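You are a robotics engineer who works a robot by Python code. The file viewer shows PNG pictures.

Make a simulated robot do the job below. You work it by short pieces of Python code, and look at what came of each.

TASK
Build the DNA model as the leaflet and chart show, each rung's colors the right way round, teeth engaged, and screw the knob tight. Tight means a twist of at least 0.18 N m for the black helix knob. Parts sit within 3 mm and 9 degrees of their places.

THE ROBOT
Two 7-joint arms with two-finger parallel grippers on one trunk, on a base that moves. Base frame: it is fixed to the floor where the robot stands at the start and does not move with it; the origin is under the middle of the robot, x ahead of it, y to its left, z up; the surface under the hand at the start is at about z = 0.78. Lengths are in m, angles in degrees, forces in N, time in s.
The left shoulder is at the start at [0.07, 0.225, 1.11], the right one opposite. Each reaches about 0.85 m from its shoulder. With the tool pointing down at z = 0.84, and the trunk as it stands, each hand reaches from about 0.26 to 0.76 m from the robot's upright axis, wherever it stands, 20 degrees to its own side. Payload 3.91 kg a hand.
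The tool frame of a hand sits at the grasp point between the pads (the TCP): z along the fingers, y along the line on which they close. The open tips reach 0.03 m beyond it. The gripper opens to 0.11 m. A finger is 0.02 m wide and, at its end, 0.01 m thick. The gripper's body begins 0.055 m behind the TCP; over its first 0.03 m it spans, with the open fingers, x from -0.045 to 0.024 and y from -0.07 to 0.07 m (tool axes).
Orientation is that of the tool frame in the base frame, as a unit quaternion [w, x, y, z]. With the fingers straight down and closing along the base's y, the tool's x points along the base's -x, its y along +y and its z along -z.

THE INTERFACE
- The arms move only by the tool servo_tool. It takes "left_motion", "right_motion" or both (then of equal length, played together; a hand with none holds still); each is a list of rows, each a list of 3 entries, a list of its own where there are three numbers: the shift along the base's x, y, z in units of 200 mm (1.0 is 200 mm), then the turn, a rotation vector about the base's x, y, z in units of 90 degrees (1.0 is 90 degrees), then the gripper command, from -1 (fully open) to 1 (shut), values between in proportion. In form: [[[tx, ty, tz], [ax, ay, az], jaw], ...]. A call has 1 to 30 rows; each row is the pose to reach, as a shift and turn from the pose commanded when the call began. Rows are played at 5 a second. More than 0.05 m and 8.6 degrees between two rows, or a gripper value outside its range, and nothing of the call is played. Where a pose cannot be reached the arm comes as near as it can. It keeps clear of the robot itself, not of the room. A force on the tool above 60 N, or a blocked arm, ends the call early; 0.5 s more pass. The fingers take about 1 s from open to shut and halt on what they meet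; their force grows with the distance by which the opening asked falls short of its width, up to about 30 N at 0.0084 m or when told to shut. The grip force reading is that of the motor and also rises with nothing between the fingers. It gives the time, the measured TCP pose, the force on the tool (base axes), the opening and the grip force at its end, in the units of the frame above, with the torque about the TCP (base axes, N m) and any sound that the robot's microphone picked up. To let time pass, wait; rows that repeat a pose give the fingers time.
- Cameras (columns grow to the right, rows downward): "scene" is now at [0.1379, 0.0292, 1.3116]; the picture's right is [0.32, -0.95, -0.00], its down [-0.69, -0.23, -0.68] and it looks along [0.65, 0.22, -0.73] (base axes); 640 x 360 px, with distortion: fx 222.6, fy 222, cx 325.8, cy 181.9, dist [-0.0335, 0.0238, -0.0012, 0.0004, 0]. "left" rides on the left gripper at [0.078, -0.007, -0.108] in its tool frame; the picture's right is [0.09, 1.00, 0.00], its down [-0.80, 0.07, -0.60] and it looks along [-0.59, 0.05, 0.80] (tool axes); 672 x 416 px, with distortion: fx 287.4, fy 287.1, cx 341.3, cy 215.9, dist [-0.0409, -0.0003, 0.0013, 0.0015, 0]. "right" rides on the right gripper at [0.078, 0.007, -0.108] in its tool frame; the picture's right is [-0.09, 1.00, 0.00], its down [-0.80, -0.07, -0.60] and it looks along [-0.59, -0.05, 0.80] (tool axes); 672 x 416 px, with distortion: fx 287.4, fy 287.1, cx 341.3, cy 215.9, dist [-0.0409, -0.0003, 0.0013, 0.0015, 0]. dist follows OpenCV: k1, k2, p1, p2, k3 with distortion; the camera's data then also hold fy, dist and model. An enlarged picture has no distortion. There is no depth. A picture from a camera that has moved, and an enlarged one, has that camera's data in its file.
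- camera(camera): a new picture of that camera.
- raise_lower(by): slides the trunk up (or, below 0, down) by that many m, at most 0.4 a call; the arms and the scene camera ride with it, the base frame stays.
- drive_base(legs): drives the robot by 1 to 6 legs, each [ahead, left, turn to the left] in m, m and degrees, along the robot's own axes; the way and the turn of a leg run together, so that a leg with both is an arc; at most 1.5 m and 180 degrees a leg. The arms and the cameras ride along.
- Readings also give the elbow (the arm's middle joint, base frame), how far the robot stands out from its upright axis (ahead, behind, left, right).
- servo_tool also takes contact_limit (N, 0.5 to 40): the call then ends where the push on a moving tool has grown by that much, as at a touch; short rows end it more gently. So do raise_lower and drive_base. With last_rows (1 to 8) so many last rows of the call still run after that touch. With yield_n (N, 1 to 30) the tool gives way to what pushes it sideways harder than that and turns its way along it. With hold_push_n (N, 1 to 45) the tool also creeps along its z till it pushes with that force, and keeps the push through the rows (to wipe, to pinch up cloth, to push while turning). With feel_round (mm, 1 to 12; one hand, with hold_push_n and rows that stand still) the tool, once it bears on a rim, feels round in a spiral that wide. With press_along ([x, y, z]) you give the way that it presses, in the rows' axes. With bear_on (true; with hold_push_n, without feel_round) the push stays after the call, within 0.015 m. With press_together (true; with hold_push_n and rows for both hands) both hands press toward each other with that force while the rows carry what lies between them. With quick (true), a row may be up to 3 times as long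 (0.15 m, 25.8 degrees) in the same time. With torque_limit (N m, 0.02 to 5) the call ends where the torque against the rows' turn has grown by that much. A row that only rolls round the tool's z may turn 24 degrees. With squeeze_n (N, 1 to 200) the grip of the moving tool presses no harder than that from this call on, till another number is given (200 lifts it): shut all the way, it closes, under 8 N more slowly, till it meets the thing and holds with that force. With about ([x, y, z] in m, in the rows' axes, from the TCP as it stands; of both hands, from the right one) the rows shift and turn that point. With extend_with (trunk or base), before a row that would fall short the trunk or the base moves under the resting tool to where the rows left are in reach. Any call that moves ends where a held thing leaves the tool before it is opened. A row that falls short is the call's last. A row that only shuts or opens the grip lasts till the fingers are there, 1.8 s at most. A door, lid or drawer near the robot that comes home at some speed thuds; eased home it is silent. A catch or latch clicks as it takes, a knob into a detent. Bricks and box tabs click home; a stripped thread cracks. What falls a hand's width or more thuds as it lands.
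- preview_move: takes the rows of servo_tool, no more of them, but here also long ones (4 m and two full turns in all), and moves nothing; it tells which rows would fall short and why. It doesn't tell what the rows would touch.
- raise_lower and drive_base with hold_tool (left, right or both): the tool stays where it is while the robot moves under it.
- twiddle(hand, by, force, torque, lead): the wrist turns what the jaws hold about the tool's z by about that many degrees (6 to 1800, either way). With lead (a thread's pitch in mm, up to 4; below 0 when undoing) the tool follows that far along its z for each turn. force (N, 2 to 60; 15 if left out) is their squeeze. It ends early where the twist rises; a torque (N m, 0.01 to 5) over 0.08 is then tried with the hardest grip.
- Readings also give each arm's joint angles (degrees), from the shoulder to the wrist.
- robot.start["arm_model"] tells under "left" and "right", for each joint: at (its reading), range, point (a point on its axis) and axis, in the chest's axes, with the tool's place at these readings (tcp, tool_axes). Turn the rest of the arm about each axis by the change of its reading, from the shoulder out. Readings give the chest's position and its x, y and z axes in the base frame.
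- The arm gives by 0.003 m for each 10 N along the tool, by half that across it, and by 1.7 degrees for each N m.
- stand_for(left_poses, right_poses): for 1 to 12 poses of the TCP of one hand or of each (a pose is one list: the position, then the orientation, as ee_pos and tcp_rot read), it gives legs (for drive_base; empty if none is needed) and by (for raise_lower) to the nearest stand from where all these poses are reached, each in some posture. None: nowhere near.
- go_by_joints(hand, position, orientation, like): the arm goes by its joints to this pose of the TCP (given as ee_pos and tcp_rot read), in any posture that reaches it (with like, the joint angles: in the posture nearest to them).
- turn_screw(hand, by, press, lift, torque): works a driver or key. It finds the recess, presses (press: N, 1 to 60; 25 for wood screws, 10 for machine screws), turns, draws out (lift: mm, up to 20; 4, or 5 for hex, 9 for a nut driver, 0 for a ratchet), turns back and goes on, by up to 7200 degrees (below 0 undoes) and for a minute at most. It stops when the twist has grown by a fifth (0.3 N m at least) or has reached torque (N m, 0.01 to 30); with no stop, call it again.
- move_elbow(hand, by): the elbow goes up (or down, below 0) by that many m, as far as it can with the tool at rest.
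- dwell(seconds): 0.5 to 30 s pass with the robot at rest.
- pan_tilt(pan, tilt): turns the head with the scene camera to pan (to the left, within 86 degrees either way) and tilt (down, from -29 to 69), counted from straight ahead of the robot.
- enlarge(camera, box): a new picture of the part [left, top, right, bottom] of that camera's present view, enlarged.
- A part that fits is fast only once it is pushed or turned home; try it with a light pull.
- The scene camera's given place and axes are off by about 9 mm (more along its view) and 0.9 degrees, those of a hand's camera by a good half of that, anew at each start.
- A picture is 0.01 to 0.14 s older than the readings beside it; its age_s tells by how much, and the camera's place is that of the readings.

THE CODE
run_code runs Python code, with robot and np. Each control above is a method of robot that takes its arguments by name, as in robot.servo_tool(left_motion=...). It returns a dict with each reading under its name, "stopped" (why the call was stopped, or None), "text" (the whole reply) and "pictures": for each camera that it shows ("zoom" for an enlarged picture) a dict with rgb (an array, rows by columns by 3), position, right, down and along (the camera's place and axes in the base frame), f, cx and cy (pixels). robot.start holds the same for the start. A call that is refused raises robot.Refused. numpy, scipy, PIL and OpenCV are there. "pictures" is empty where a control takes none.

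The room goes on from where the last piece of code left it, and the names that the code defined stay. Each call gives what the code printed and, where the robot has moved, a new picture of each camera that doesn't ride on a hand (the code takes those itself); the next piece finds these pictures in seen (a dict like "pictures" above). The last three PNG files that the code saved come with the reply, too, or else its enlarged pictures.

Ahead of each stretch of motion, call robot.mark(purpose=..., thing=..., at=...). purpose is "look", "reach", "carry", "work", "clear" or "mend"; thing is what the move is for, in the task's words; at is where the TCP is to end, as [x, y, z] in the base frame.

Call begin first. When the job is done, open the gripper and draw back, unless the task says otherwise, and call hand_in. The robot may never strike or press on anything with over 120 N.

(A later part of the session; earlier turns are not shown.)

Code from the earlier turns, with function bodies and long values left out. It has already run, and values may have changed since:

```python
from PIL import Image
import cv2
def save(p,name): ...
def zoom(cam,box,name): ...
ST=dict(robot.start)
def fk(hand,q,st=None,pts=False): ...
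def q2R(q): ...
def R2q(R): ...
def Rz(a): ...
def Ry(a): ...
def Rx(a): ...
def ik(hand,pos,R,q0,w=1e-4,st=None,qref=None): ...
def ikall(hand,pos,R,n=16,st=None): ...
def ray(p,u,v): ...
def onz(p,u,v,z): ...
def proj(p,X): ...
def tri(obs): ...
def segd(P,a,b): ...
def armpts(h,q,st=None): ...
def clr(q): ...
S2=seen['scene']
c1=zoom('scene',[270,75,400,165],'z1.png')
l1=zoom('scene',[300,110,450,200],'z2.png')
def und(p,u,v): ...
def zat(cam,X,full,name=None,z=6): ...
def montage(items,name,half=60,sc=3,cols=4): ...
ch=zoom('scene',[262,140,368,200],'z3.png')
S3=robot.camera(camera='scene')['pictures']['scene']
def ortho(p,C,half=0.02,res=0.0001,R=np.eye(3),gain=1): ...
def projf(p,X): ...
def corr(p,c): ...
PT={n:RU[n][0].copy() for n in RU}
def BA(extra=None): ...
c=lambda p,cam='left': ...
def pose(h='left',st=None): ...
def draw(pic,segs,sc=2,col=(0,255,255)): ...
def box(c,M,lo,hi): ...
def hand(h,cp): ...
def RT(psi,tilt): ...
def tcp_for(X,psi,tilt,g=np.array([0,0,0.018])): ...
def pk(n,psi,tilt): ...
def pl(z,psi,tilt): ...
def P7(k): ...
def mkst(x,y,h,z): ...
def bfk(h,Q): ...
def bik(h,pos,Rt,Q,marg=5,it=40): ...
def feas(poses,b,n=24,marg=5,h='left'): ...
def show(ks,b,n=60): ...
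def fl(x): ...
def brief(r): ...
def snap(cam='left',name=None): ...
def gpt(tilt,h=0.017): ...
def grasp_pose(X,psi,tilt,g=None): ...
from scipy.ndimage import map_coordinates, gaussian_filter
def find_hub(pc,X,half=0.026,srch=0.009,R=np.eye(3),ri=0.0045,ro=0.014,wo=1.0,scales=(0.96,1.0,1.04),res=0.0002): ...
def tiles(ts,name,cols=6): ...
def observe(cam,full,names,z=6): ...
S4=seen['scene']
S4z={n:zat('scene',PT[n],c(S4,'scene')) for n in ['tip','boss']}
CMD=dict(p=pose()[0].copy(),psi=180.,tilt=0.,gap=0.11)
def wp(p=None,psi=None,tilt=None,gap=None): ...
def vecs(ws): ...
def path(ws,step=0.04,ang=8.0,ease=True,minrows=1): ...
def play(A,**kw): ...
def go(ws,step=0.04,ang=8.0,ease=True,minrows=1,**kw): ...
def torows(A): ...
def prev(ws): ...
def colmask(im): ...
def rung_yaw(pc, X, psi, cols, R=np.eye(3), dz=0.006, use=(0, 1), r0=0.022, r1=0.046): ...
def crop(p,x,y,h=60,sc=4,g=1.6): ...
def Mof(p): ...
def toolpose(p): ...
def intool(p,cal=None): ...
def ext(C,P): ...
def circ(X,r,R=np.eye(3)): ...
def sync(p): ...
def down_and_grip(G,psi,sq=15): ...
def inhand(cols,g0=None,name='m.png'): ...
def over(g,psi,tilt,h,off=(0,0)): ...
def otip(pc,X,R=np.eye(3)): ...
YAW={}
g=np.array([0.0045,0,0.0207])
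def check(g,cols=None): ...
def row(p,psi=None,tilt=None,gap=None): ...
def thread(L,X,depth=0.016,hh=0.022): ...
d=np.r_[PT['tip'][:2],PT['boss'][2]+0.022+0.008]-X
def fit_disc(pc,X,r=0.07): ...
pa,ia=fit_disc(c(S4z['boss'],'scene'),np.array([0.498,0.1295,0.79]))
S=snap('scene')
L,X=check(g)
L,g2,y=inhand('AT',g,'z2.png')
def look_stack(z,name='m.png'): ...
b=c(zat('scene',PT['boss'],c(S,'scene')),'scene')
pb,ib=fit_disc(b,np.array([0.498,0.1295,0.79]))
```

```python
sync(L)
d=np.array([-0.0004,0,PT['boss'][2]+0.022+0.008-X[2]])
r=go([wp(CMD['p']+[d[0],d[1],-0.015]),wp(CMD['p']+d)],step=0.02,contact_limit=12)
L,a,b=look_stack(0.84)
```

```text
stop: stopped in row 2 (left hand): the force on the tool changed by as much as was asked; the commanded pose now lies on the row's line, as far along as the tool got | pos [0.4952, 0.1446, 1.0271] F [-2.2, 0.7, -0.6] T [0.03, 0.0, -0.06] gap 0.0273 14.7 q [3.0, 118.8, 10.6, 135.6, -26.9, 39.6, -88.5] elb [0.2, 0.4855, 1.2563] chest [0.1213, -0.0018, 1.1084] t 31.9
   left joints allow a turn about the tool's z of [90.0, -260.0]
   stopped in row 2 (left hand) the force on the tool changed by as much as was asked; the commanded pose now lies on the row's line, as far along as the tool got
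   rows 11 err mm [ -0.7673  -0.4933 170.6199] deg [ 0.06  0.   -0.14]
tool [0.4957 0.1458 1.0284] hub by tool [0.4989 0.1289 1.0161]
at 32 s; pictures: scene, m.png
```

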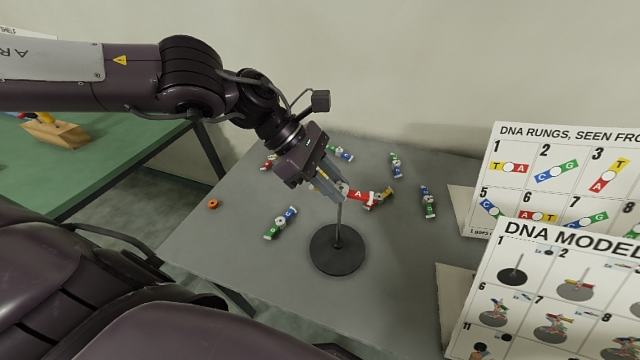

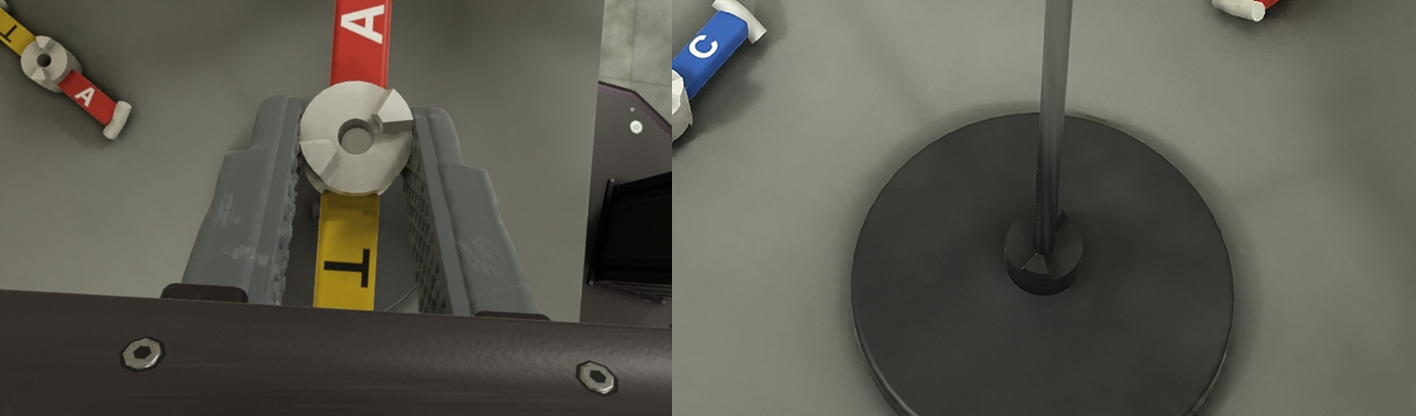

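```python
r=robot.dwell(seconds=0.6); ST.update(r); brief(r)
L,X=check(g)
zat('left',X,c(L),'z1.png',z=8);
```

```text
stop: None | pos [0.4953, 0.145, 1.0293] F [-0.1, 0.2, -0.9] T [0.03, -0.02, 0.04] gap 0.0273 14.5 q [3.7, 118.5, 10.3, 135.8, -27.2, 39.6, -88.4] elb [0.1997, 0.4858, 1.2563] chest [0.1233, -0.0021, 1.1088] t 32.5
   left_mean force [-1.17, 0.35, -0.56]
   right_mean force [0.03, -0.02, 0.22]
hub [0.4995 0.1289 1.0168] 1.0084 minus tip mm [ 1.4554 -0.6953  3.2589] tool [0.4961 0.1462 1.0291] [-0.15 -0.15  0.03]
at 33 s; pictures: scene, m.png, z1.png
```

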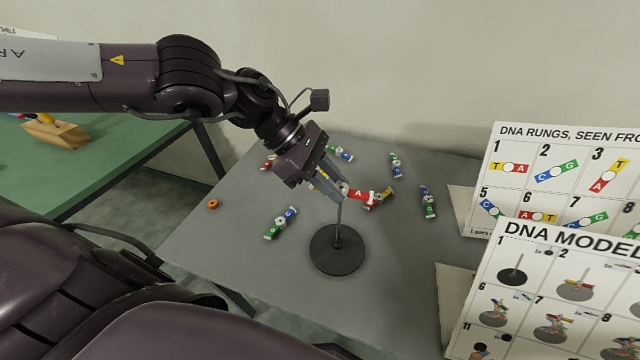

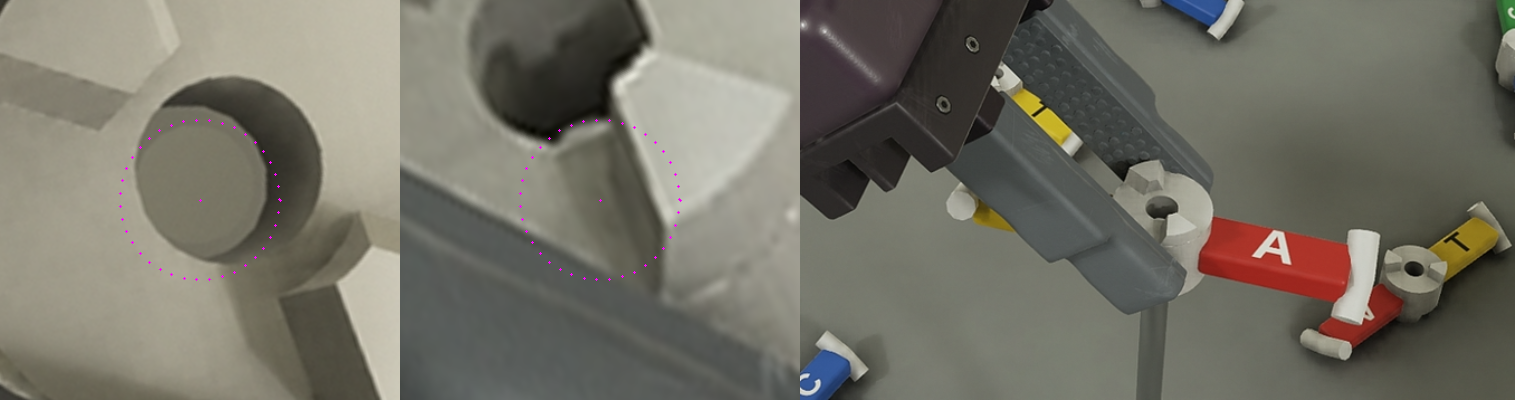

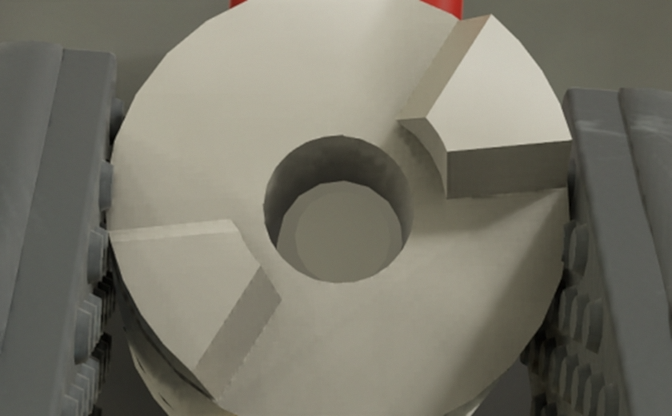

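```python
sync(L); P=CMD['p'].copy(); g=g+RT(0,42).T@[0,0,0.0016]
d=np.array([-0.0009,0.0003,0])
A=np.array([row(P+d),row(P+d-[0,0,0.0005]),row(P+d-[0,0,0.002]),row(P+d-[0,0,0.005])]+[row(P+d-[0,0,z]) for z in np.linspace(0.015,X[2]+0.0016-(PT['boss'][2]+0.030),9)])
r=play(A,contact_limit=7,squeeze_n=28)
L,a,b=look_stack(0.84)
```

```text
stop: None | pos [0.4935, 0.1449, 0.854] F [2.3, -1.3, -0.1] T [-0.03, -0.04, 0.0] gap 0.0268 29.2 q [-32.9, 119.7, 8.3, 133.4, -13.4, 16.3, -108.6] elb [0.2884, 0.4846, 1.2251] chest [0.1238, -0.0023, 1.1088] t 40.5
   left joints allow a turn about the tool's z of [70.0, -280.0]
   rows 13 err mm [-1.7096 -1.5794 -0.894 ] deg [-0.13 -0.26  0.14]
tool [0.4949 0.1465 0.8552] hub by tool [0.4982 0.1296 0.8445]
at 40 s; pictures: scene, m.png
```

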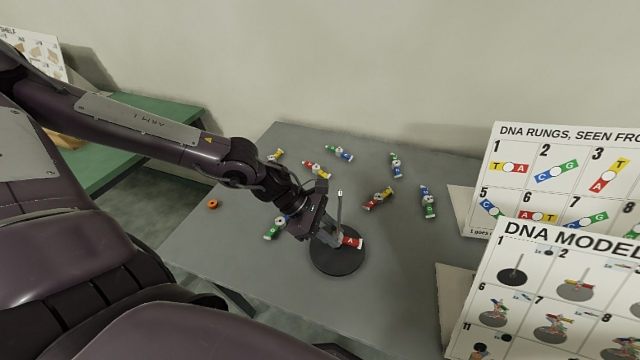

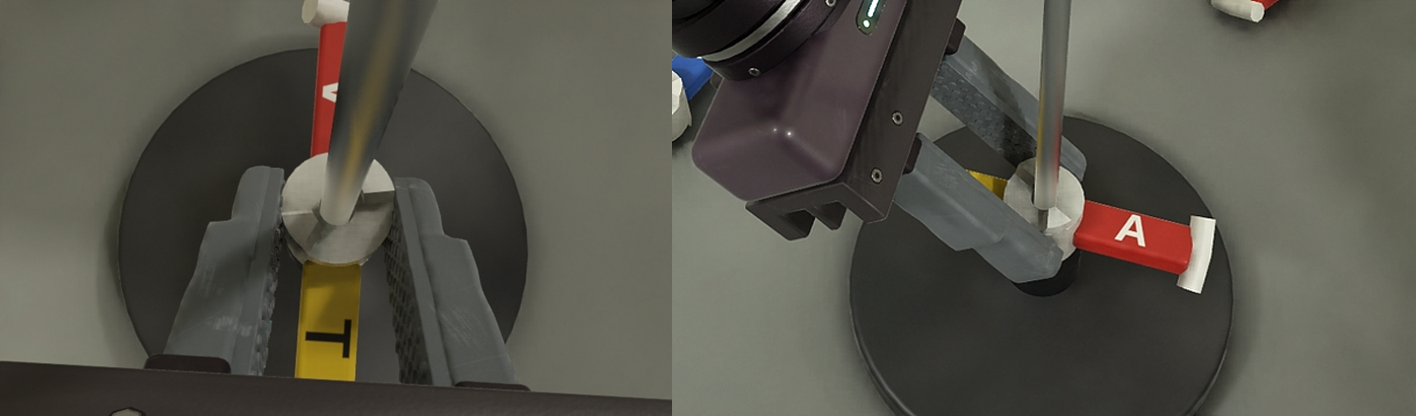

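```python
sync(L); P=CMD['p'].copy()
A=np.array([row(P+[0.0003,0,-z]) for z in [0.003,0.005,0.0065,0.008,0.009,0.010,0.011]])
r=play(A,contact_limit=5)
L,a,b=look_stack(0.83)
```

```text
stop: stopped in row 7 (left hand): the force on the tool changed by as much as was asked; the commanded pose now lies on the row's line, as far along as the tool got | pos [0.4937, 0.1459, 0.8469] F [-0.4, -0.1, -0.5] T [0.01, -0.03, -0.01] gap 0.0268 29.4 q [-35.5, 120.4, 9.1, 132.6, -12.5, 15.6, -109.2] elb [0.2974, 0.4832, 1.2225] chest [0.1237, -0.002, 1.1087] t 42.3
   left joints allow a turn about the tool's z of [70.0, -280.0]
   stopped in row 7 (left hand) the force on the tool changed by as much as was asked; the commanded pose now lies on the row's line, as far along as the tool got
   rows 7 err mm [-1.4567 -0.587   2.712 ] deg [-0.04 -0.05 -0.03]
tool [0.4958 0.1472 0.847 ] hub by tool [0.499  0.1304 0.8362]
at 42 s; pictures: scene, m.png
```

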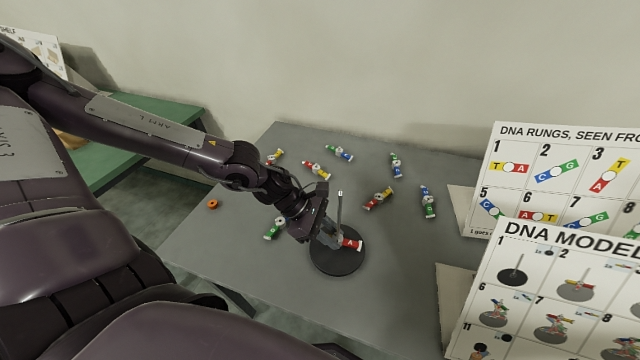

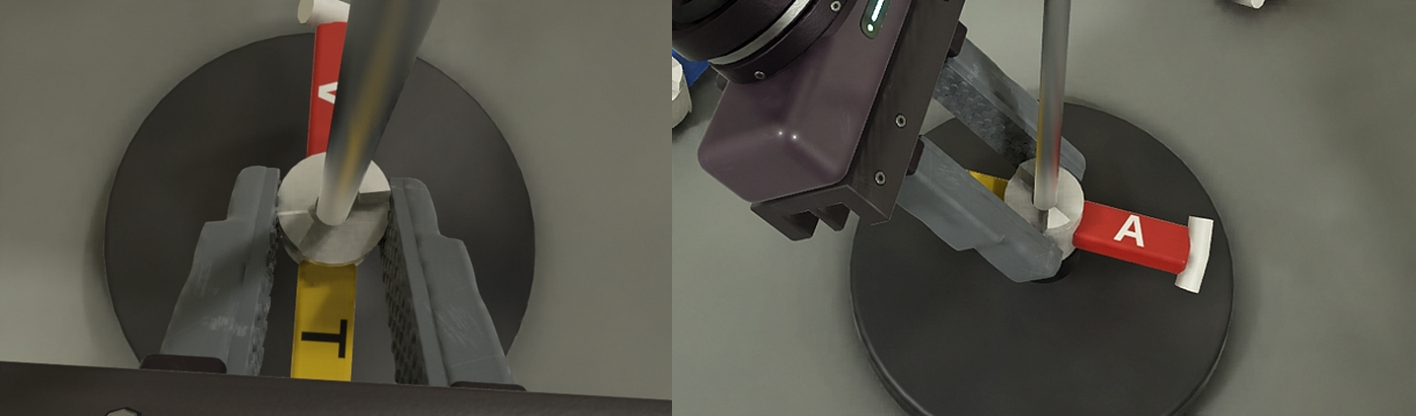

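```python
sync(L); P=CMD['p'].copy(); Rr=RT(CMD['psi'],CMD['tilt']); back=-Rz(CMD['psi'])[:,0]
E=np.array([0.60,0.28,0.96])
robot.mark(purpose='clear',thing='rung 1 (A-T)',at=fl(E))
A0=np.array([row(P,gap=0.06)]); CMD['gap']=0.06
W=[wp(P+back*0.03+[0,0,0.028]),wp(P+back*0.09+[0.02,0,0.07],-72),wp(E,-40)]
if prev(W):
    r=play(np.vstack([A0,path(W)]))
    S=snap('scene'); b=c(zat('scene',PT['boss']+[0,0,0.02],c(S,'scene'),'z1.png'),'scene')
    print(rung_yaw(b,PT['boss']+[0,0,0.022],-79,'AT')[:2])
print(tri([(c(S3,'scene'),497,171),(c(S4,'scene'),505,216),(c(l1,'scene'),30,179)]),tri([(c(S3,'scene'),492,98),(c(S4,'scene'),494,121),(c(c1,'scene'),93,120)]))
print(onz(c(ch,'scene'),125,148,0.78),onz(c(ch,'scene'),279,304,0.78),onz(c(S3,'scene'),442,226,0.78),onz(c(S3,'scene'),450,296,0.78))
```

```text
7 every row is in reach
stop: None | pos [0.5987, 0.2773, 0.9595] F [0.3, -0.1, 0.0] T [-0.02, -0.01, 0.01] gap 0.0599 0.0 q [3.9, 116.8, -10.0, 126.1, -25.3, 15.9, -80.5] elb [0.2024, 0.4941, 1.2441] chest [0.1236, -0.0018, 1.1091] t 45.1
   left joints allow a turn about the tool's z of [100.0, -260.0]
   rows 10 err mm [-1.3 -2.7 -0.5] deg [-0.03 -0.03 -0.09]
([-79.15, -79.1], [np.float64(6.5), np.float64(-12.5)])
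(array([ 0.5342, -0.1195,  1.0414]), [0.006015158196840351, 0.004917721841479877, 0.0031180730263564763]) (array([ 0.8444, -0.1152,  1.0358]), [0.0035665937947185985, 0.001770509818889461, 0.0018880099444344484])
[ 0.8648 -0.1011  0.78  ] [ 0.6838 -0.1581  0.78  ] [ 0.5715 -0.1081  0.78  ] [ 0.3865 -0.1489  0.78  ]
at 45 s; pictures: scene, z1.png
```

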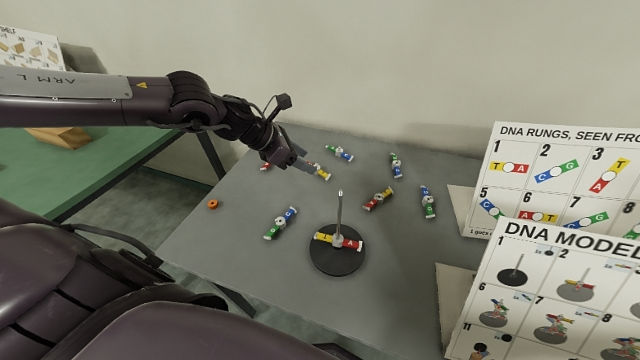

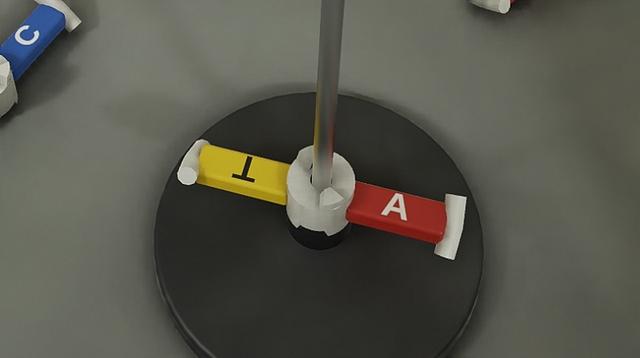

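```python
PT['tip']=np.array([0.4985,0.1295,1.0130])
def quad(a,b,c_,d,n=8):
    a,b,c_,d=map(np.array,(a,b,c_,d)); return np.array([(a*(1-s)+b*s)*(1-t)+(d*(1-s)+c_*s)*t for s in np.linspace(0,1,n*2) for t in np.linspace(0,1,n*2)])
OB={'rod':np.array([np.r_[PT['tip'][:2],z] for z in np.linspace(0.8,1.015,16)]),
    'leaf':quad([0.3865,-0.149,0.78],[0.475,-0.56,0.78],[0.62,-0.53,1.04],[0.534,-0.118,1.04]),
    'chart':quad([0.684,-0.158,0.78],[0.81,-0.56,0.78],[0.96,-0.515,1.04],[0.84,-0.113,1.04])}
def spheres(q,st,h='left'):
    p,R,P=fk(h,q,st,True); S_=[]
    for a,b,ra,rb in [(P[1],P[3],0.07,0.065),(P[3],P[4],0.06,0.045),(P[4],P[5],0.045,0.042),(P[5],p-0.11*R[:,2],0.042,0.04)]:
        for s in np.linspace(0,1,8): S_.append(np.r_[a*(1-s)+b*s,ra*(1-s)+rb*s])
    H=[np.r_[p+R@[x,y,z],0.012] for x in (-0.033,-0.01,0.012) for y in np.linspace(-0.055,0.055,7) for z in (-0.067,-0.1)]
    return np.array(S_),np.array(H)
def clear(q,st,h='left'):
    A_,H=spheres(q,st,h); S_=np.vstack([A_,H])
    f=lambda S_,O:round(float((np.linalg.norm(S_[:,None,:3]-O[None],axis=2).min(1)-S_[:,3]).min()),3)
    return dict(rod=f(A_,OB['rod']),rodH=f(H,OB['rod']),leaf=f(S_,OB['leaf']),chart=f(S_,OB['chart']))
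def track(q,p,R,b,marg=3):
    C=Rz(b[2]); Q,e,P=bik('left',(C.T@(p-[b[0],b[1],b[3]]))[None],(C.T@R)[None],np.array([q],float),marg,it=12); return Q[0],e[0]
def best(p,R,b):
    Q,ok=feas([(p,R)],b,n=40,marg=4); q=Q[0][ok[0]]; q=q[(q[:,0]>60)&(q[:,2]<-60)&(np.abs(q[:,6])<150)]
    if not len(q): return None
    st=mkst(*b); cl=[clear(x,st)['rod'] for x in q[:6]]; return (min(cl),max(cl))
def PK(n,psi,tilt): return grasp_pose(PT[n],psi,tilt),RT(psi,tilt)
def PL(k,psi,tilt): return grasp_pose(np.r_[PT['tip'][:2],0.8142+0.022*k if k else 1.045],psi,tilt),RT(psi,tilt)
C_={'GCc42':PK('GCc',23,41),'2hi':PL(0,-43,41),'2lo':PL(2,-43,41),'ATb':PK('ATb',-1,40),'3hi':PL(0,-7,40),'3lo':PL(3,-7,40),'ATd28':PK('ATd',-25,28),'ATc28':PK('ATc',-106,28),'4hi':PL(0,29,28),'4lo':PL(4,29,28),'GCa':PK('GCa',-6,28),'5hi':PL(0,65,28),'5lo':PL(5,65,28),'6hi':PL(0,-79,28),'GCb7':PK('GCb',75,25),'7hi':PL(0,-43,25),'GCd':PK('GCd',20,25),'8hi':PL(0,-7,25)}
for b in [(x,y,0,z) for y in (0,0.1) for z in (1.15,1.23) for x in (0.03,0.1,0.18)]:
    print(b,{k:best(*v,b) for k,v in C_.items()})
snap('left','left.png');
```

```text
(0.03, 0, 0, 1.15) {'GCc42': None, '2hi': (0.113, 0.113), '2lo': (0.048, 0.048), 'ATb': (0.301, 0.312), '3hi': (0.113, 0.113), '3lo': (0.046, 0.046), 'ATd28': (0.028, 0.045), 'ATc28': None, '4hi': (0.114, 0.114), '4lo': (0.022, 0.022), 'GCa': (0.15, 0.15), '5hi': (0.114, 0.114), '5lo': (0.026, 0.026), '6hi': (0.114, 0.114), 'GCb7': None, '7hi': (0.115, 0.115), 'GCd': None, '8hi': (0.115, 0.115)}
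(0.1, 0, 0, 1.15) {'GCc42': (-0.023, -0.015), '2hi': None, '2lo': (0.047, 0.047), 'ATb': (0.301, 0.301), '3hi': None, '3lo': None, 'ATd28': (0.045, 0.06), 'ATc28': None, '4hi': (0.114, 0.114), '4lo': (0.022, 0.022), 'GCa': (0.15, 0.15), '5hi': (0.114, 0.114), '5lo': (0.026, 0.026), '6hi': (0.114, 0.114), 'GCb7': None, '7hi': (0.115, 0.115), 'GCd': (-0.004, 0.039), '8hi': (0.115, 0.115)}
(0.18, 0, 0, 1.15) {'GCc42': (0.058, 0.095), '2hi': None, '2lo': None, 'ATb': (0.231, 0.231), '3hi': None, '3lo': None, 'ATd28': (0.057, 0.068), 'ATc28': None, '4hi': None, '4lo': None, 'GCa': None, '5hi': (0.114, 0.114), '5lo': (0.026, 0.026), '6hi': None, 'GCb7': (0.079, 0.098), '7hi': None, 'GCd': (0.044, 0.102), '8hi': None}
(0.03, 0, 0, 1.23) {'GCc42': None, '2hi': (0.113, 0.113), '2lo': (0.048, 0.048), 'ATb': (0.295, 0.303), '3hi': (0.113, 0.113), '3lo': (0.046, 0.046), 'ATd28': (0.033, 0.041), 'ATc28': None, '4hi': (0.114, 0.114), '4lo': (0.022, 0.022), 'GCa': (0.15, 0.15), '5hi': (0.114, 0.114), '5lo': (0.026, 0.026), '6hi': (0.114, 0.114), 'GCb7': None, '7hi': (0.115, 0.115), 'GCd': None, '8hi': (0.115, 0.115)}
(0.1, 0, 0, 1.23) {'GCc42': None, '2hi': None, '2lo': (0.048, 0.048), 'ATb': (0.312, 0.314), '3hi': None, '3lo': (0.046, 0.046), 'ATd28': (0.05, 0.056), 'ATc28': None, '4hi': (0.114, 0.114), '4lo': (0.022, 0.022), 'GCa': (0.15, 0.15), '5hi': (0.114, 0.114), '5lo': (0.026, 0.026), '6hi': (0.114, 0.114), 'GCb7': None, '7hi': (0.115, 0.115), 'GCd': (0.035, 0.04), '8hi': (0.115, 0.115)}
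(0.18, 0, 0, 1.23) {'GCc42': (0.053, 0.077), '2hi': None, '2lo': None, 'ATb': (0.275, 0.275), '3hi': None, '3lo': None, 'ATd28': (0.062, 0.062), 'ATc28': None, '4hi': None, '4lo': (0.022, 0.022), 'GCa': (0.15, 0.15), '5hi': (0.114, 0.114), '5lo': (0.026, 0.026), '6hi': None, 'GCb7': None, '7hi': None, 'GCd': (0.069, 0.122), '8hi': None}
(0.03, 0.1, 0, 1.15) {'GCc42': None, '2hi': (0.113, 0.113), '2lo': (0.048, 0.048), 'ATb': (0.319, 0.321), '3hi': (0.113, 0.113), '3lo': (0.046, 0.046), 'ATd28': (0.026, 0.055), 'ATc28': None, '4hi': (0.114, 0.114), '4lo': (0.022, 0.022), 'GCa': (0.15, 0.15), '5hi': (0.114, 0.114), '5lo': (0.026, 0.026), '6hi': (0.114, 0.114), 'GCb7': None, '7hi': (0.115, 0.115), 'GCd': None, '8hi': (0.115, 0.115)}
(0.1, 0.1, 0, 1.15) {'GCc42': None, '2hi': (0.113, 0.113), '2lo': (0.048, 0.048), 'ATb': (0.321, 0.321), '3hi': (0.113, 0.113), '3lo': (0.046, 0.046), 'ATd28': (0.041, 0.067), 'ATc28': None, '4hi': (0.114, 0.114), '4lo': (0.022, 0.022), 'GCa': (0.15, 0.15), '5hi': (0.114, 0.114), '5lo': (0.026, 0.026), '6hi': (0.114, 0.114), 'GCb7': None, '7hi': (0.115, 0.115), 'GCd': None, '8hi': (0.115, 0.115)}
(0.18, 0.1, 0, 1.15) {'GCc42': (0.05, 0.06), '2hi': None, '2lo': None, 'ATb': (0.276, 0.276), '3hi': None, '3lo': None, 'ATd28': (0.052, 0.068), 'ATc28': (0.268, 0.268), '4hi': (0.114, 0.114), '4lo': (0.022, 0.022), 'GCa': None, '5hi': (0.114, 0.114), '5lo': (0.026, 0.026), '6hi': (0.114, 0.114), 'GCb7': None, '7hi': None, 'GCd': None, '8hi': (0.115, 0.115)}
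(0.03, 0.1, 0, 1.23) {'GCc42': None, '2hi': (0.113, 0.113), '2lo': (0.048, 0.048), 'ATb': (0.319, 0.32), '3hi': (0.113, 0.113), '3lo': (0.046, 0.046), 'ATd28': (0.029, 0.049), 'ATc28': None, '4hi': (0.114, 0.114), '4lo': (0.022, 0.022), 'GCa': (0.15, 0.15), '5hi': (0.114, 0.114), '5lo': None, '6hi': (0.114, 0.114), 'GCb7': None, '7hi': (0.115, 0.115), 'GCd': None, '8hi': (0.115, 0.115)}
(0.1, 0.1, 0, 1.23) {'GCc42': None, '2hi': (0.112, 0.112), '2lo': (0.048, 0.048), 'ATb': (0.321, 0.321), '3hi': (0.113, 0.113), '3lo': (0.046, 0.046), 'ATd28': (0.052, 0.066), 'ATc28': (0.225, 0.225), '4hi': (0.114, 0.114), '4lo': (0.022, 0.022), 'GCa': (0.15, 0.15), '5hi': (0.114, 0.114), '5lo': (0.026, 0.026), '6hi': (0.114, 0.114), 'GCb7': None, '7hi': (0.115, 0.115), 'GCd': None, '8hi': (0.115, 0.115)}
(0.18, 0.1, 0, 1.23) {'GCc42': (0.046, 0.049), '2hi': None, '2lo': (0.048, 0.048), 'ATb': (0.314, 0.314), '3hi': None, '3lo': (0.046, 0.046), 'ATd28': (0.064, 0.068), 'ATc28': (0.295, 0.295), '4hi': (0.114, 0.114), '4lo': (0.022, 0.022), 'GCa': (0.15, 0.15), '5hi': (0.114, 0.114), '5lo': (0.026, 0.026), '6hi': (0.114, 0.114), 'GCb7': None, '7hi': None, 'GCd': None, '8hi': None}
at 45 s; pictures: left.png
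```

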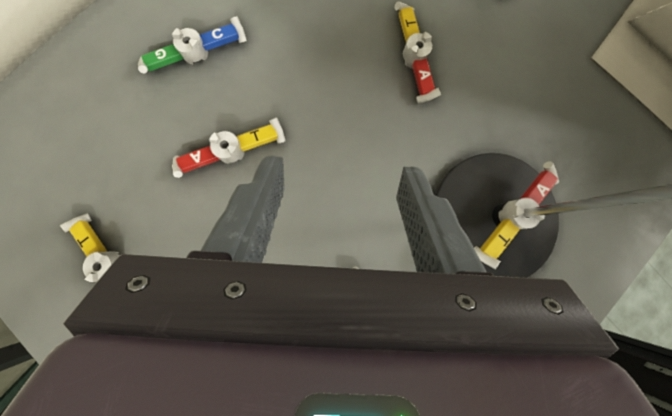

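```python
L=snap('left')
for n,ps,cols in [('ATd',-25,'TA'),('ATc',-106,'TA'),('GCb',75,'GC')]:
    y_=rung_yaw(c(zat('left',PT[n],c(L),z=3)),PT[n],ps,cols); print(n,y_[:2]); YAW[n]=np.mean(y_[0])
G=grasp_pose(PT['GCc'],23,41)
robot.mark(purpose='reach',thing='rung 2 (G-C)',at=fl(G))
def resync():
    L=snap('left'); P,R=toolpose(L); CMD['p']=(P+pose()[0])/2; CMD['psi']+=(np.degrees(np.arctan2(R[0,1],-R[1,1]))-CMD['psi']+180)%360-180
r=robot.raise_lower(by=0.08); ST.update(r)
r=robot.drive_base(legs=[[0.075,0,0]]); ST.update(r); brief(r); resync(); print(CMD, r['robot x, y, heading'])
W=[wp([0.79,0.15,0.98],0,41),wp(G+[0,0,0.045],23),wp(G)]
prev(W)
def curb(): return (ST['chest position'][0],ST['chest position'][1],ST['robot x, y, heading'][2],ST['chest position'][2])
def sim(ws,q=None,b=None,every=2):
    b=b or curb(); q=ST['left_joint angles'] if q is None else q; st=mkst(*b); A=path(ws,ease=False)
    for i,a in enumerate(A):
        q,e=track(q,a[:3],RT(a[3],a[4]),b)
        if i%every==0 or i==len(A)-1: print(a[:5].round(2),q.round(0),round(e,3),fk('left',q,st,True)[2][3].round(2),clear(q,st))
    return q
sim(W);
```

```text
ATd ([-24.03, -24.0], [np.float64(15.3), np.float64(-2.6)])
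ATc ([-104.73, -105.27], [np.float64(10.8), np.float64(-7.6)])
GCb ([76.08, 75.99], [np.float64(11.0), np.float64(-8.9)])
stop: None | pos [0.6736, 0.2768, 1.0412] F [0.5, 0.6, -0.4] T [0.02, 0.01, 0.0] gap 0.0599 0.1 q [4.2, 117.4, -10.5, 126.3, -24.6, 16.1, -80.3] elb [0.2741, 0.4944, 1.3236] chest [0.1988, -0.0012, 1.1882] t 48.4
{'p': array([0.6734, 0.2779, 1.0411]), 'psi': np.float64(-40.03351856205978), 'tilt': np.float64(42.0), 'gap': np.float64(0.06)} [0.1945, -0.0029, 0.0]
11 every row is in reach
[  0.7    0.25   1.04 -32.53  41.75] [-11. 118.   6. 126. -27.   7. -70.] 0.0 [0.31 0.49 1.33] {'rod': 0.197, 'rodH': 0.155, 'leaf': 0.352, 'chart': 0.389}
[  0.74   0.21   1.02 -17.51  41.28] [-33. 134.  25. 122. -28.  -8. -44.] 0.0 [0.39 0.43 1.36] {'rod': 0.174, 'rodH': 0.146, 'leaf': 0.306, 'chart': 0.307}
[ 0.78  0.16  0.99 -2.54 41.01] [-56. 144.  48. 110. -46. -19. -24.] 0.0 [0.48 0.39 1.32] {'rod': 0.158, 'rodH': 0.182, 'leaf': 0.262, 'chart': 0.226}
[ 0.82  0.11  0.94 11.05 41.  ] [-63. 144.  53. 107. -49. -24. -16.] 0.218 [0.5  0.39 1.29] {'rod': 0.155, 'rodH': 0.195, 'leaf': 0.268, 'chart': 0.22}
[ 0.85  0.07  0.89 21.43 41.  ] [-63. 144.  48. 107. -44. -24.  -9.] 0.453 [0.5  0.39 1.29] {'rod': 0.147, 'rodH': 0.195, 'leaf': 0.279, 'chart': 0.23}
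[ 0.86  0.07  0.81 23.   41.  ] [-63. 144.  41. 108. -37. -25.  -8.] 0.578 [0.5  0.39 1.29] {'rod': 0.131, 'rodH': 0.186, 'leaf': 0.285, 'chart': 0.246}
at 48 s; pictures: scene, 211_zoom.png, 212_zoom.png, 213_zoom.png
```

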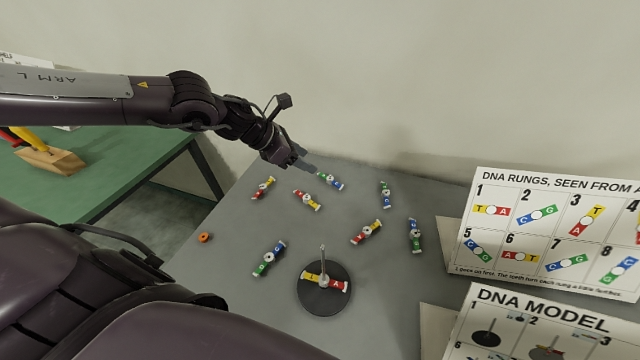

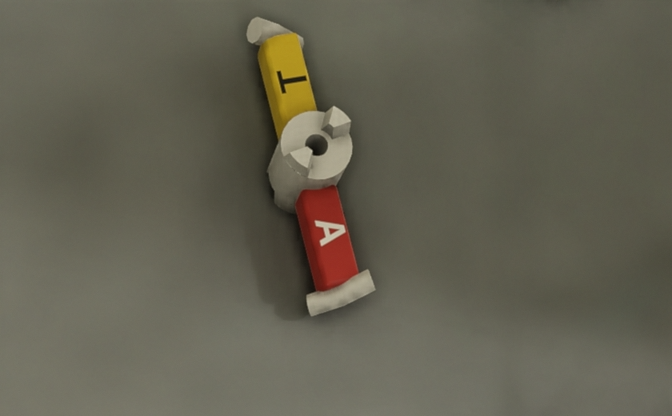

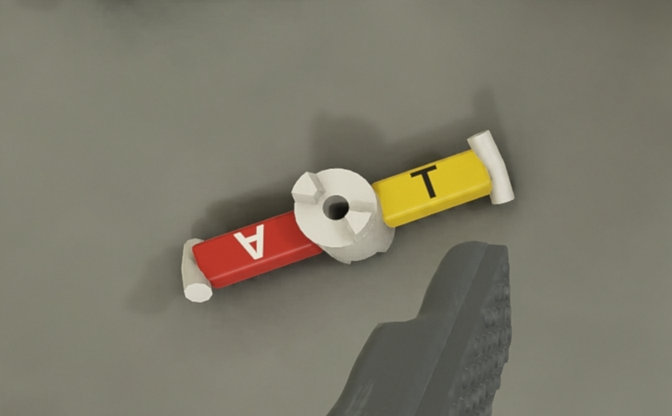

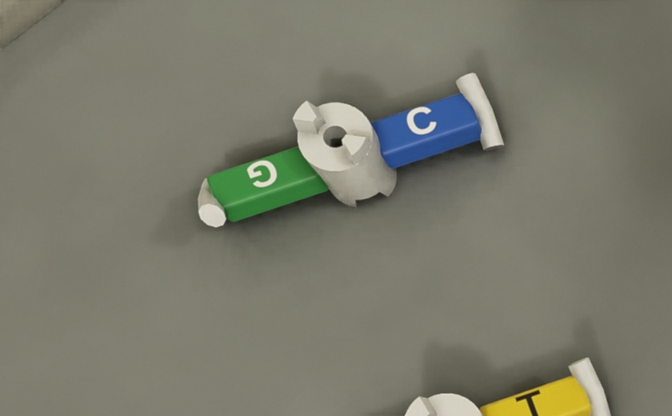

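```python
R3=snap('right','right.png'); L=snap('left','left.png'); zoom('scene',[400,190,640,325],'z1.png');
```

```text
at 48 s; pictures: right.png, left.png, z1.png
```

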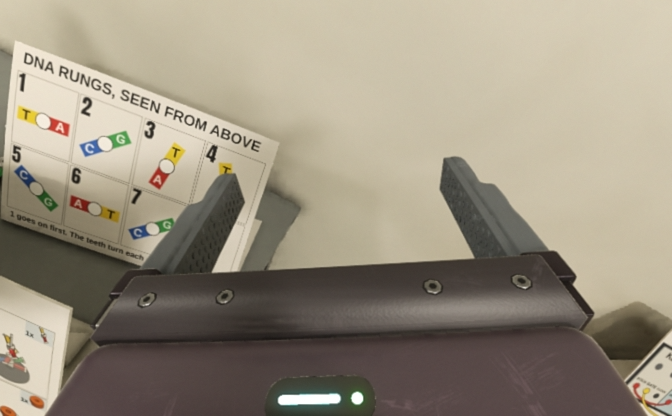

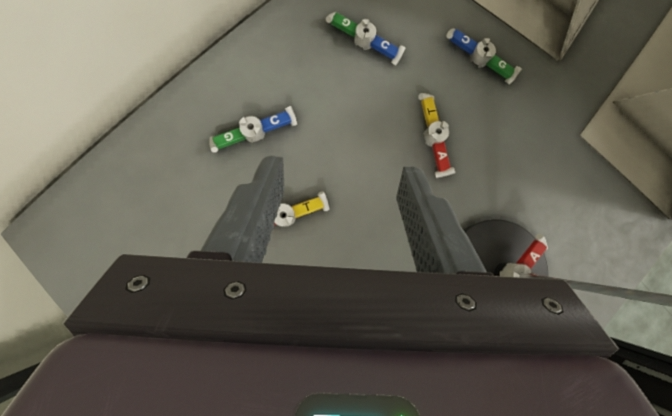

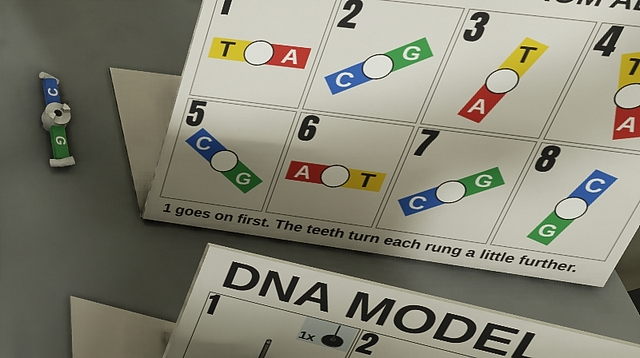

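```python
def up(p,s=2.5,gam=0.7): return cv2.resize((255*(np.asarray(p['rgb'])/255.)**gam).astype(np.uint8),None,fx=s,fy=s,interpolation=cv2.INTER_CUBIC)
Image.fromarray(up(S3)).save('z1.png'); Image.fromarray(up(S2)).save('z2.png'); Image.fromarray(up(snap('scene'))).save('z3.png')
```

```text
at 48 s; pictures: z1.png, z2.png, z3.png
```

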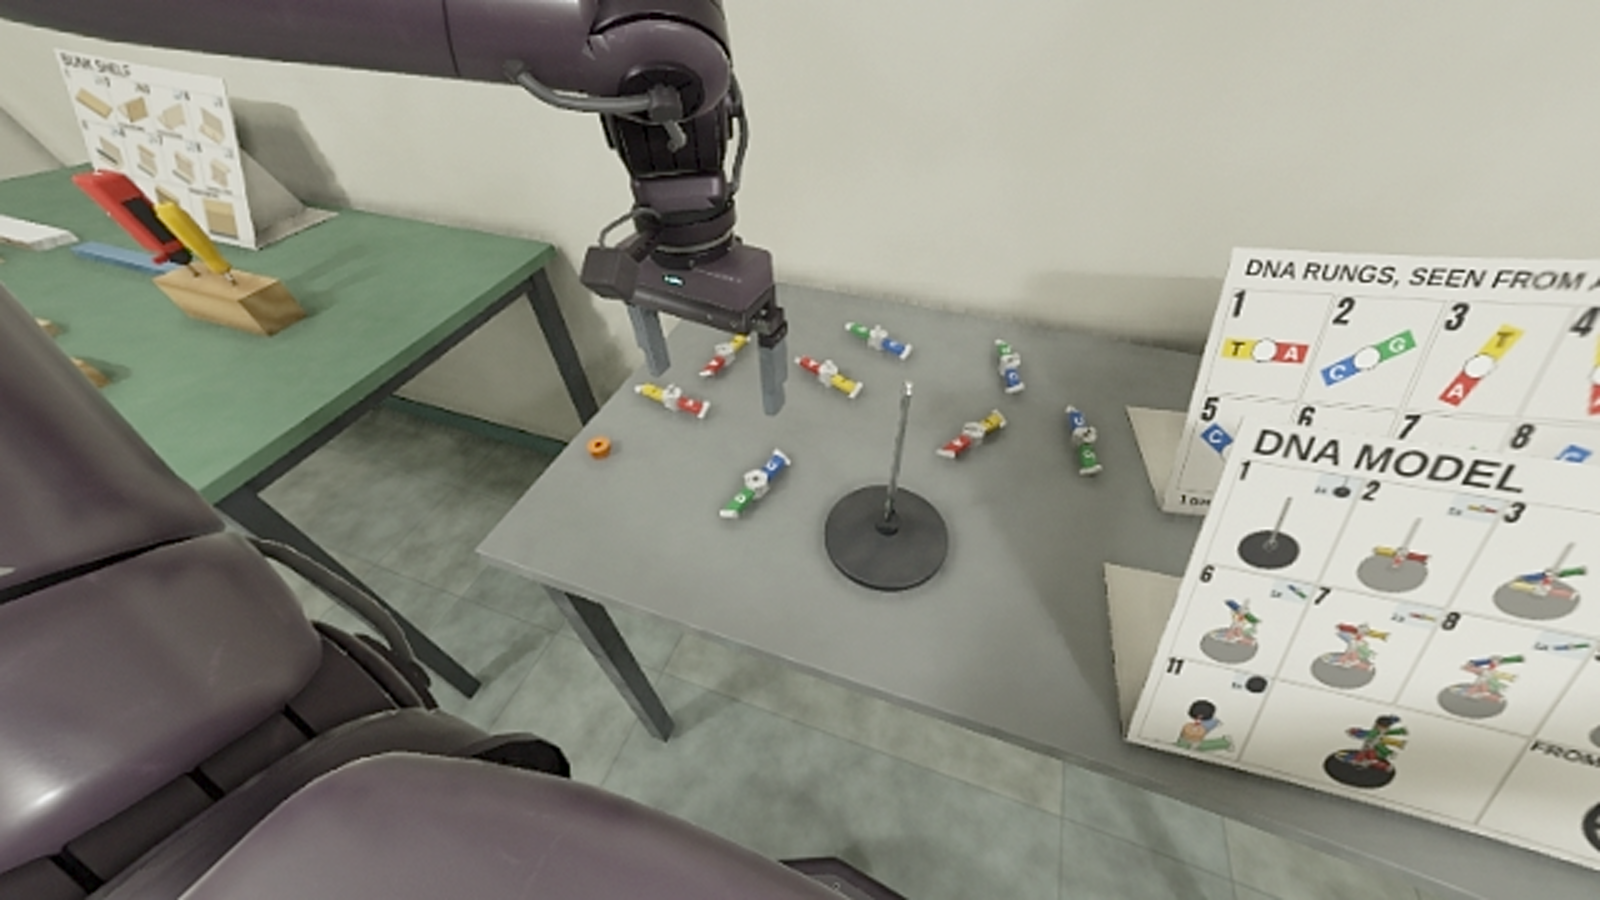

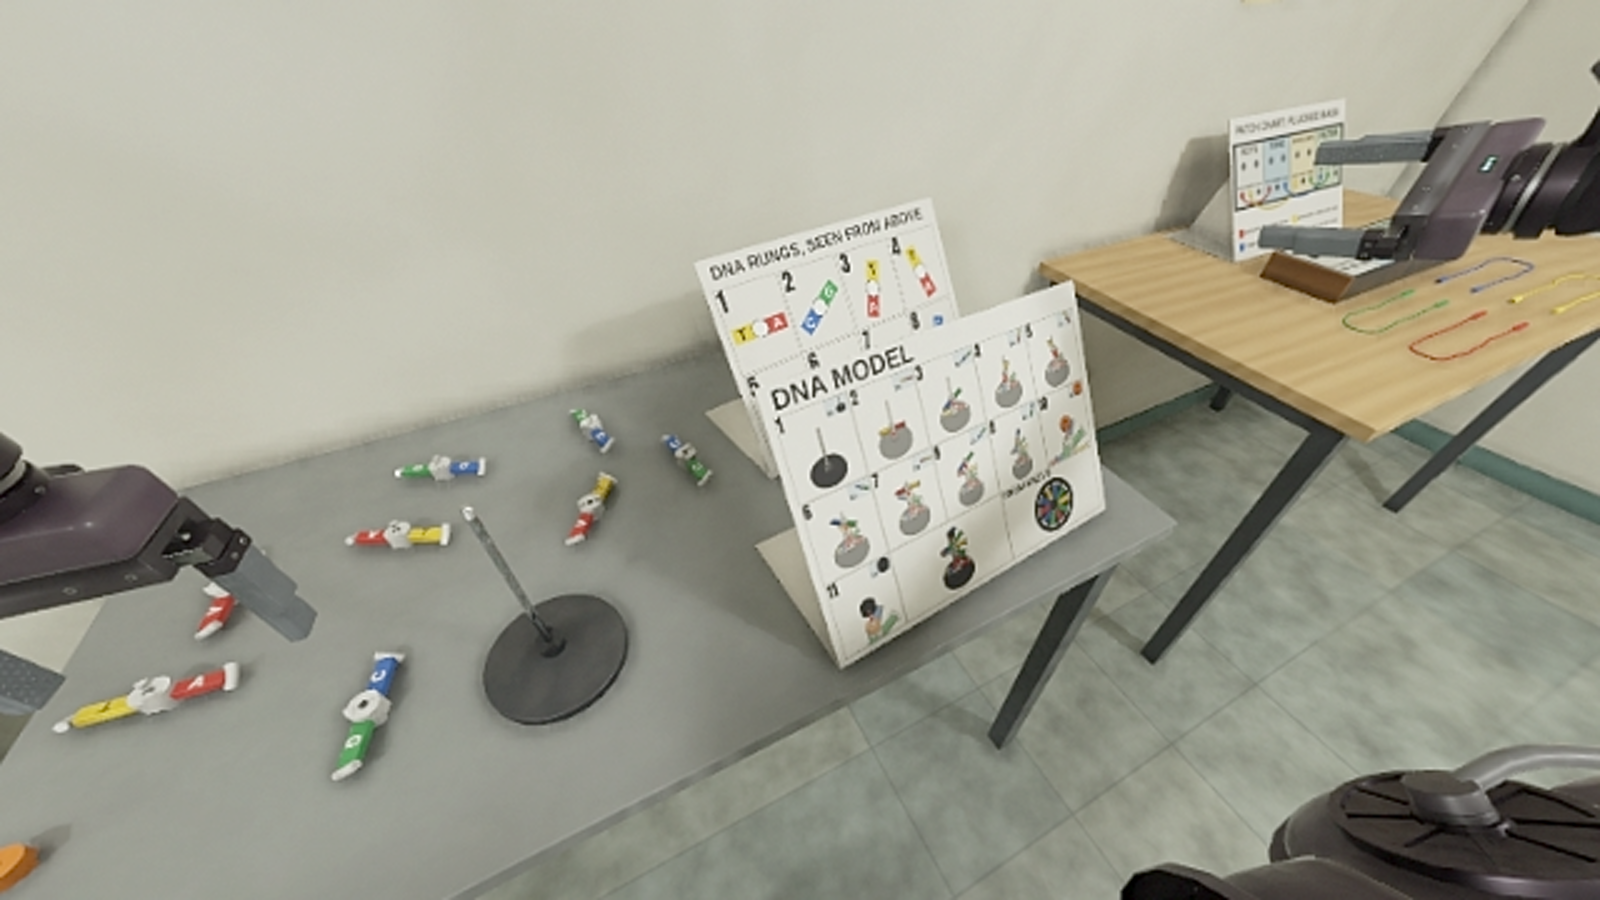

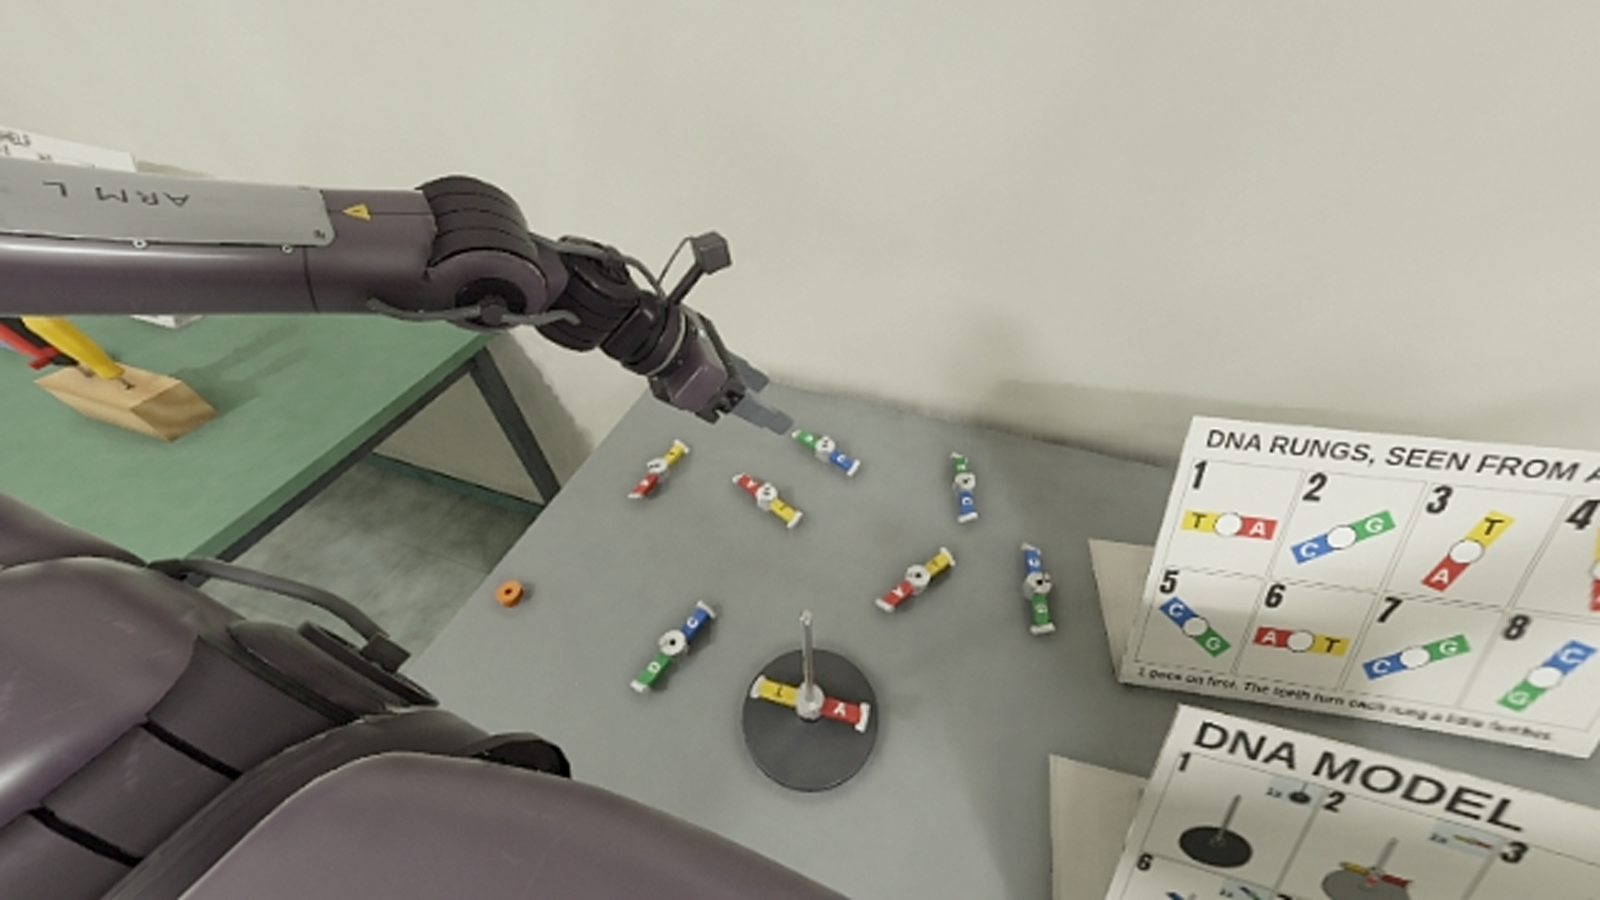

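```python
r=go([wp([0.79,0.15,1.0],0,41),wp(G+[0,0,0.10],23)])
print(clear(ST['left_joint angles'],ST))
def locate(n,ps,cols,name='left.png'):
    L=snap('left',name); zp=c(zat('left',PT[n],c(L),z=4)); X,s,q,vis=find_hub(zp,PT[n]); 
    y=rung_yaw(c(zat('left',X,c(L),z=2)),X,ps,cols,r1=0.04) if cols else ([ps],0)
    print(n,X,(X-PT[n])*1000,'scale',round(s,3),'q',round(q,2),'z by scale',(zp['position']+(X-zp['position'])*0.996/s)[2].round(4),y[:2]); return L,X,float(np.mean(y[0]))
L,X,ps=locate('GCc',23,'GC'); sync(L)
sim([wp(G)]);
```

```text
stop: None | pos [0.8589, 0.0681, 0.9118] F [0.3, -0.3, 0.0] T [0.02, 0.02, 0.0] gap 0.0599 0.2 q [90.7, 9.0, -103.4, 68.0, -71.5, -35.4, -9.4] elb [0.5661, 0.2524, 1.1891] chest [0.2009, -0.004, 1.189] t 53.9
   left joints allow a turn about the tool's z of [190.0, -360.0]
   rows 10 err mm [ 0.8772 -0.4745 -1.4908] deg [ 0.24 -0.19 -0.13]
{'rod': 0.14, 'rodH': 0.246, 'leaf': 0.205, 'chart': 0.094}
GCc [0.8737 0.0734 0.8011] [ 1.5994 -1.1736  0.    ] scale 1.008 q 1.79 z by scale 0.8038 ([22.94, 23.27], [np.float64(7.2), np.float64(-7.0)])
[ 0.86  0.07  0.88 23.   41.  ] [  87.    8. -106.   65.  -67.  -36.  -11.] 0.0 [0.57 0.24 1.17] {'rod': 0.128, 'rodH': 0.248, 'leaf': 0.206, 'chart': 0.101}
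[ 0.86  0.07  0.81 23.   41.  ] [  81.    6. -110.   59.  -58.  -37.  -14.] 0.0 [0.56 0.23 1.14] {'rod': 0.097, 'rodH': 0.247, 'leaf': 0.2, 'chart': 0.112}
at 54 s; pictures: scene, left.png
```

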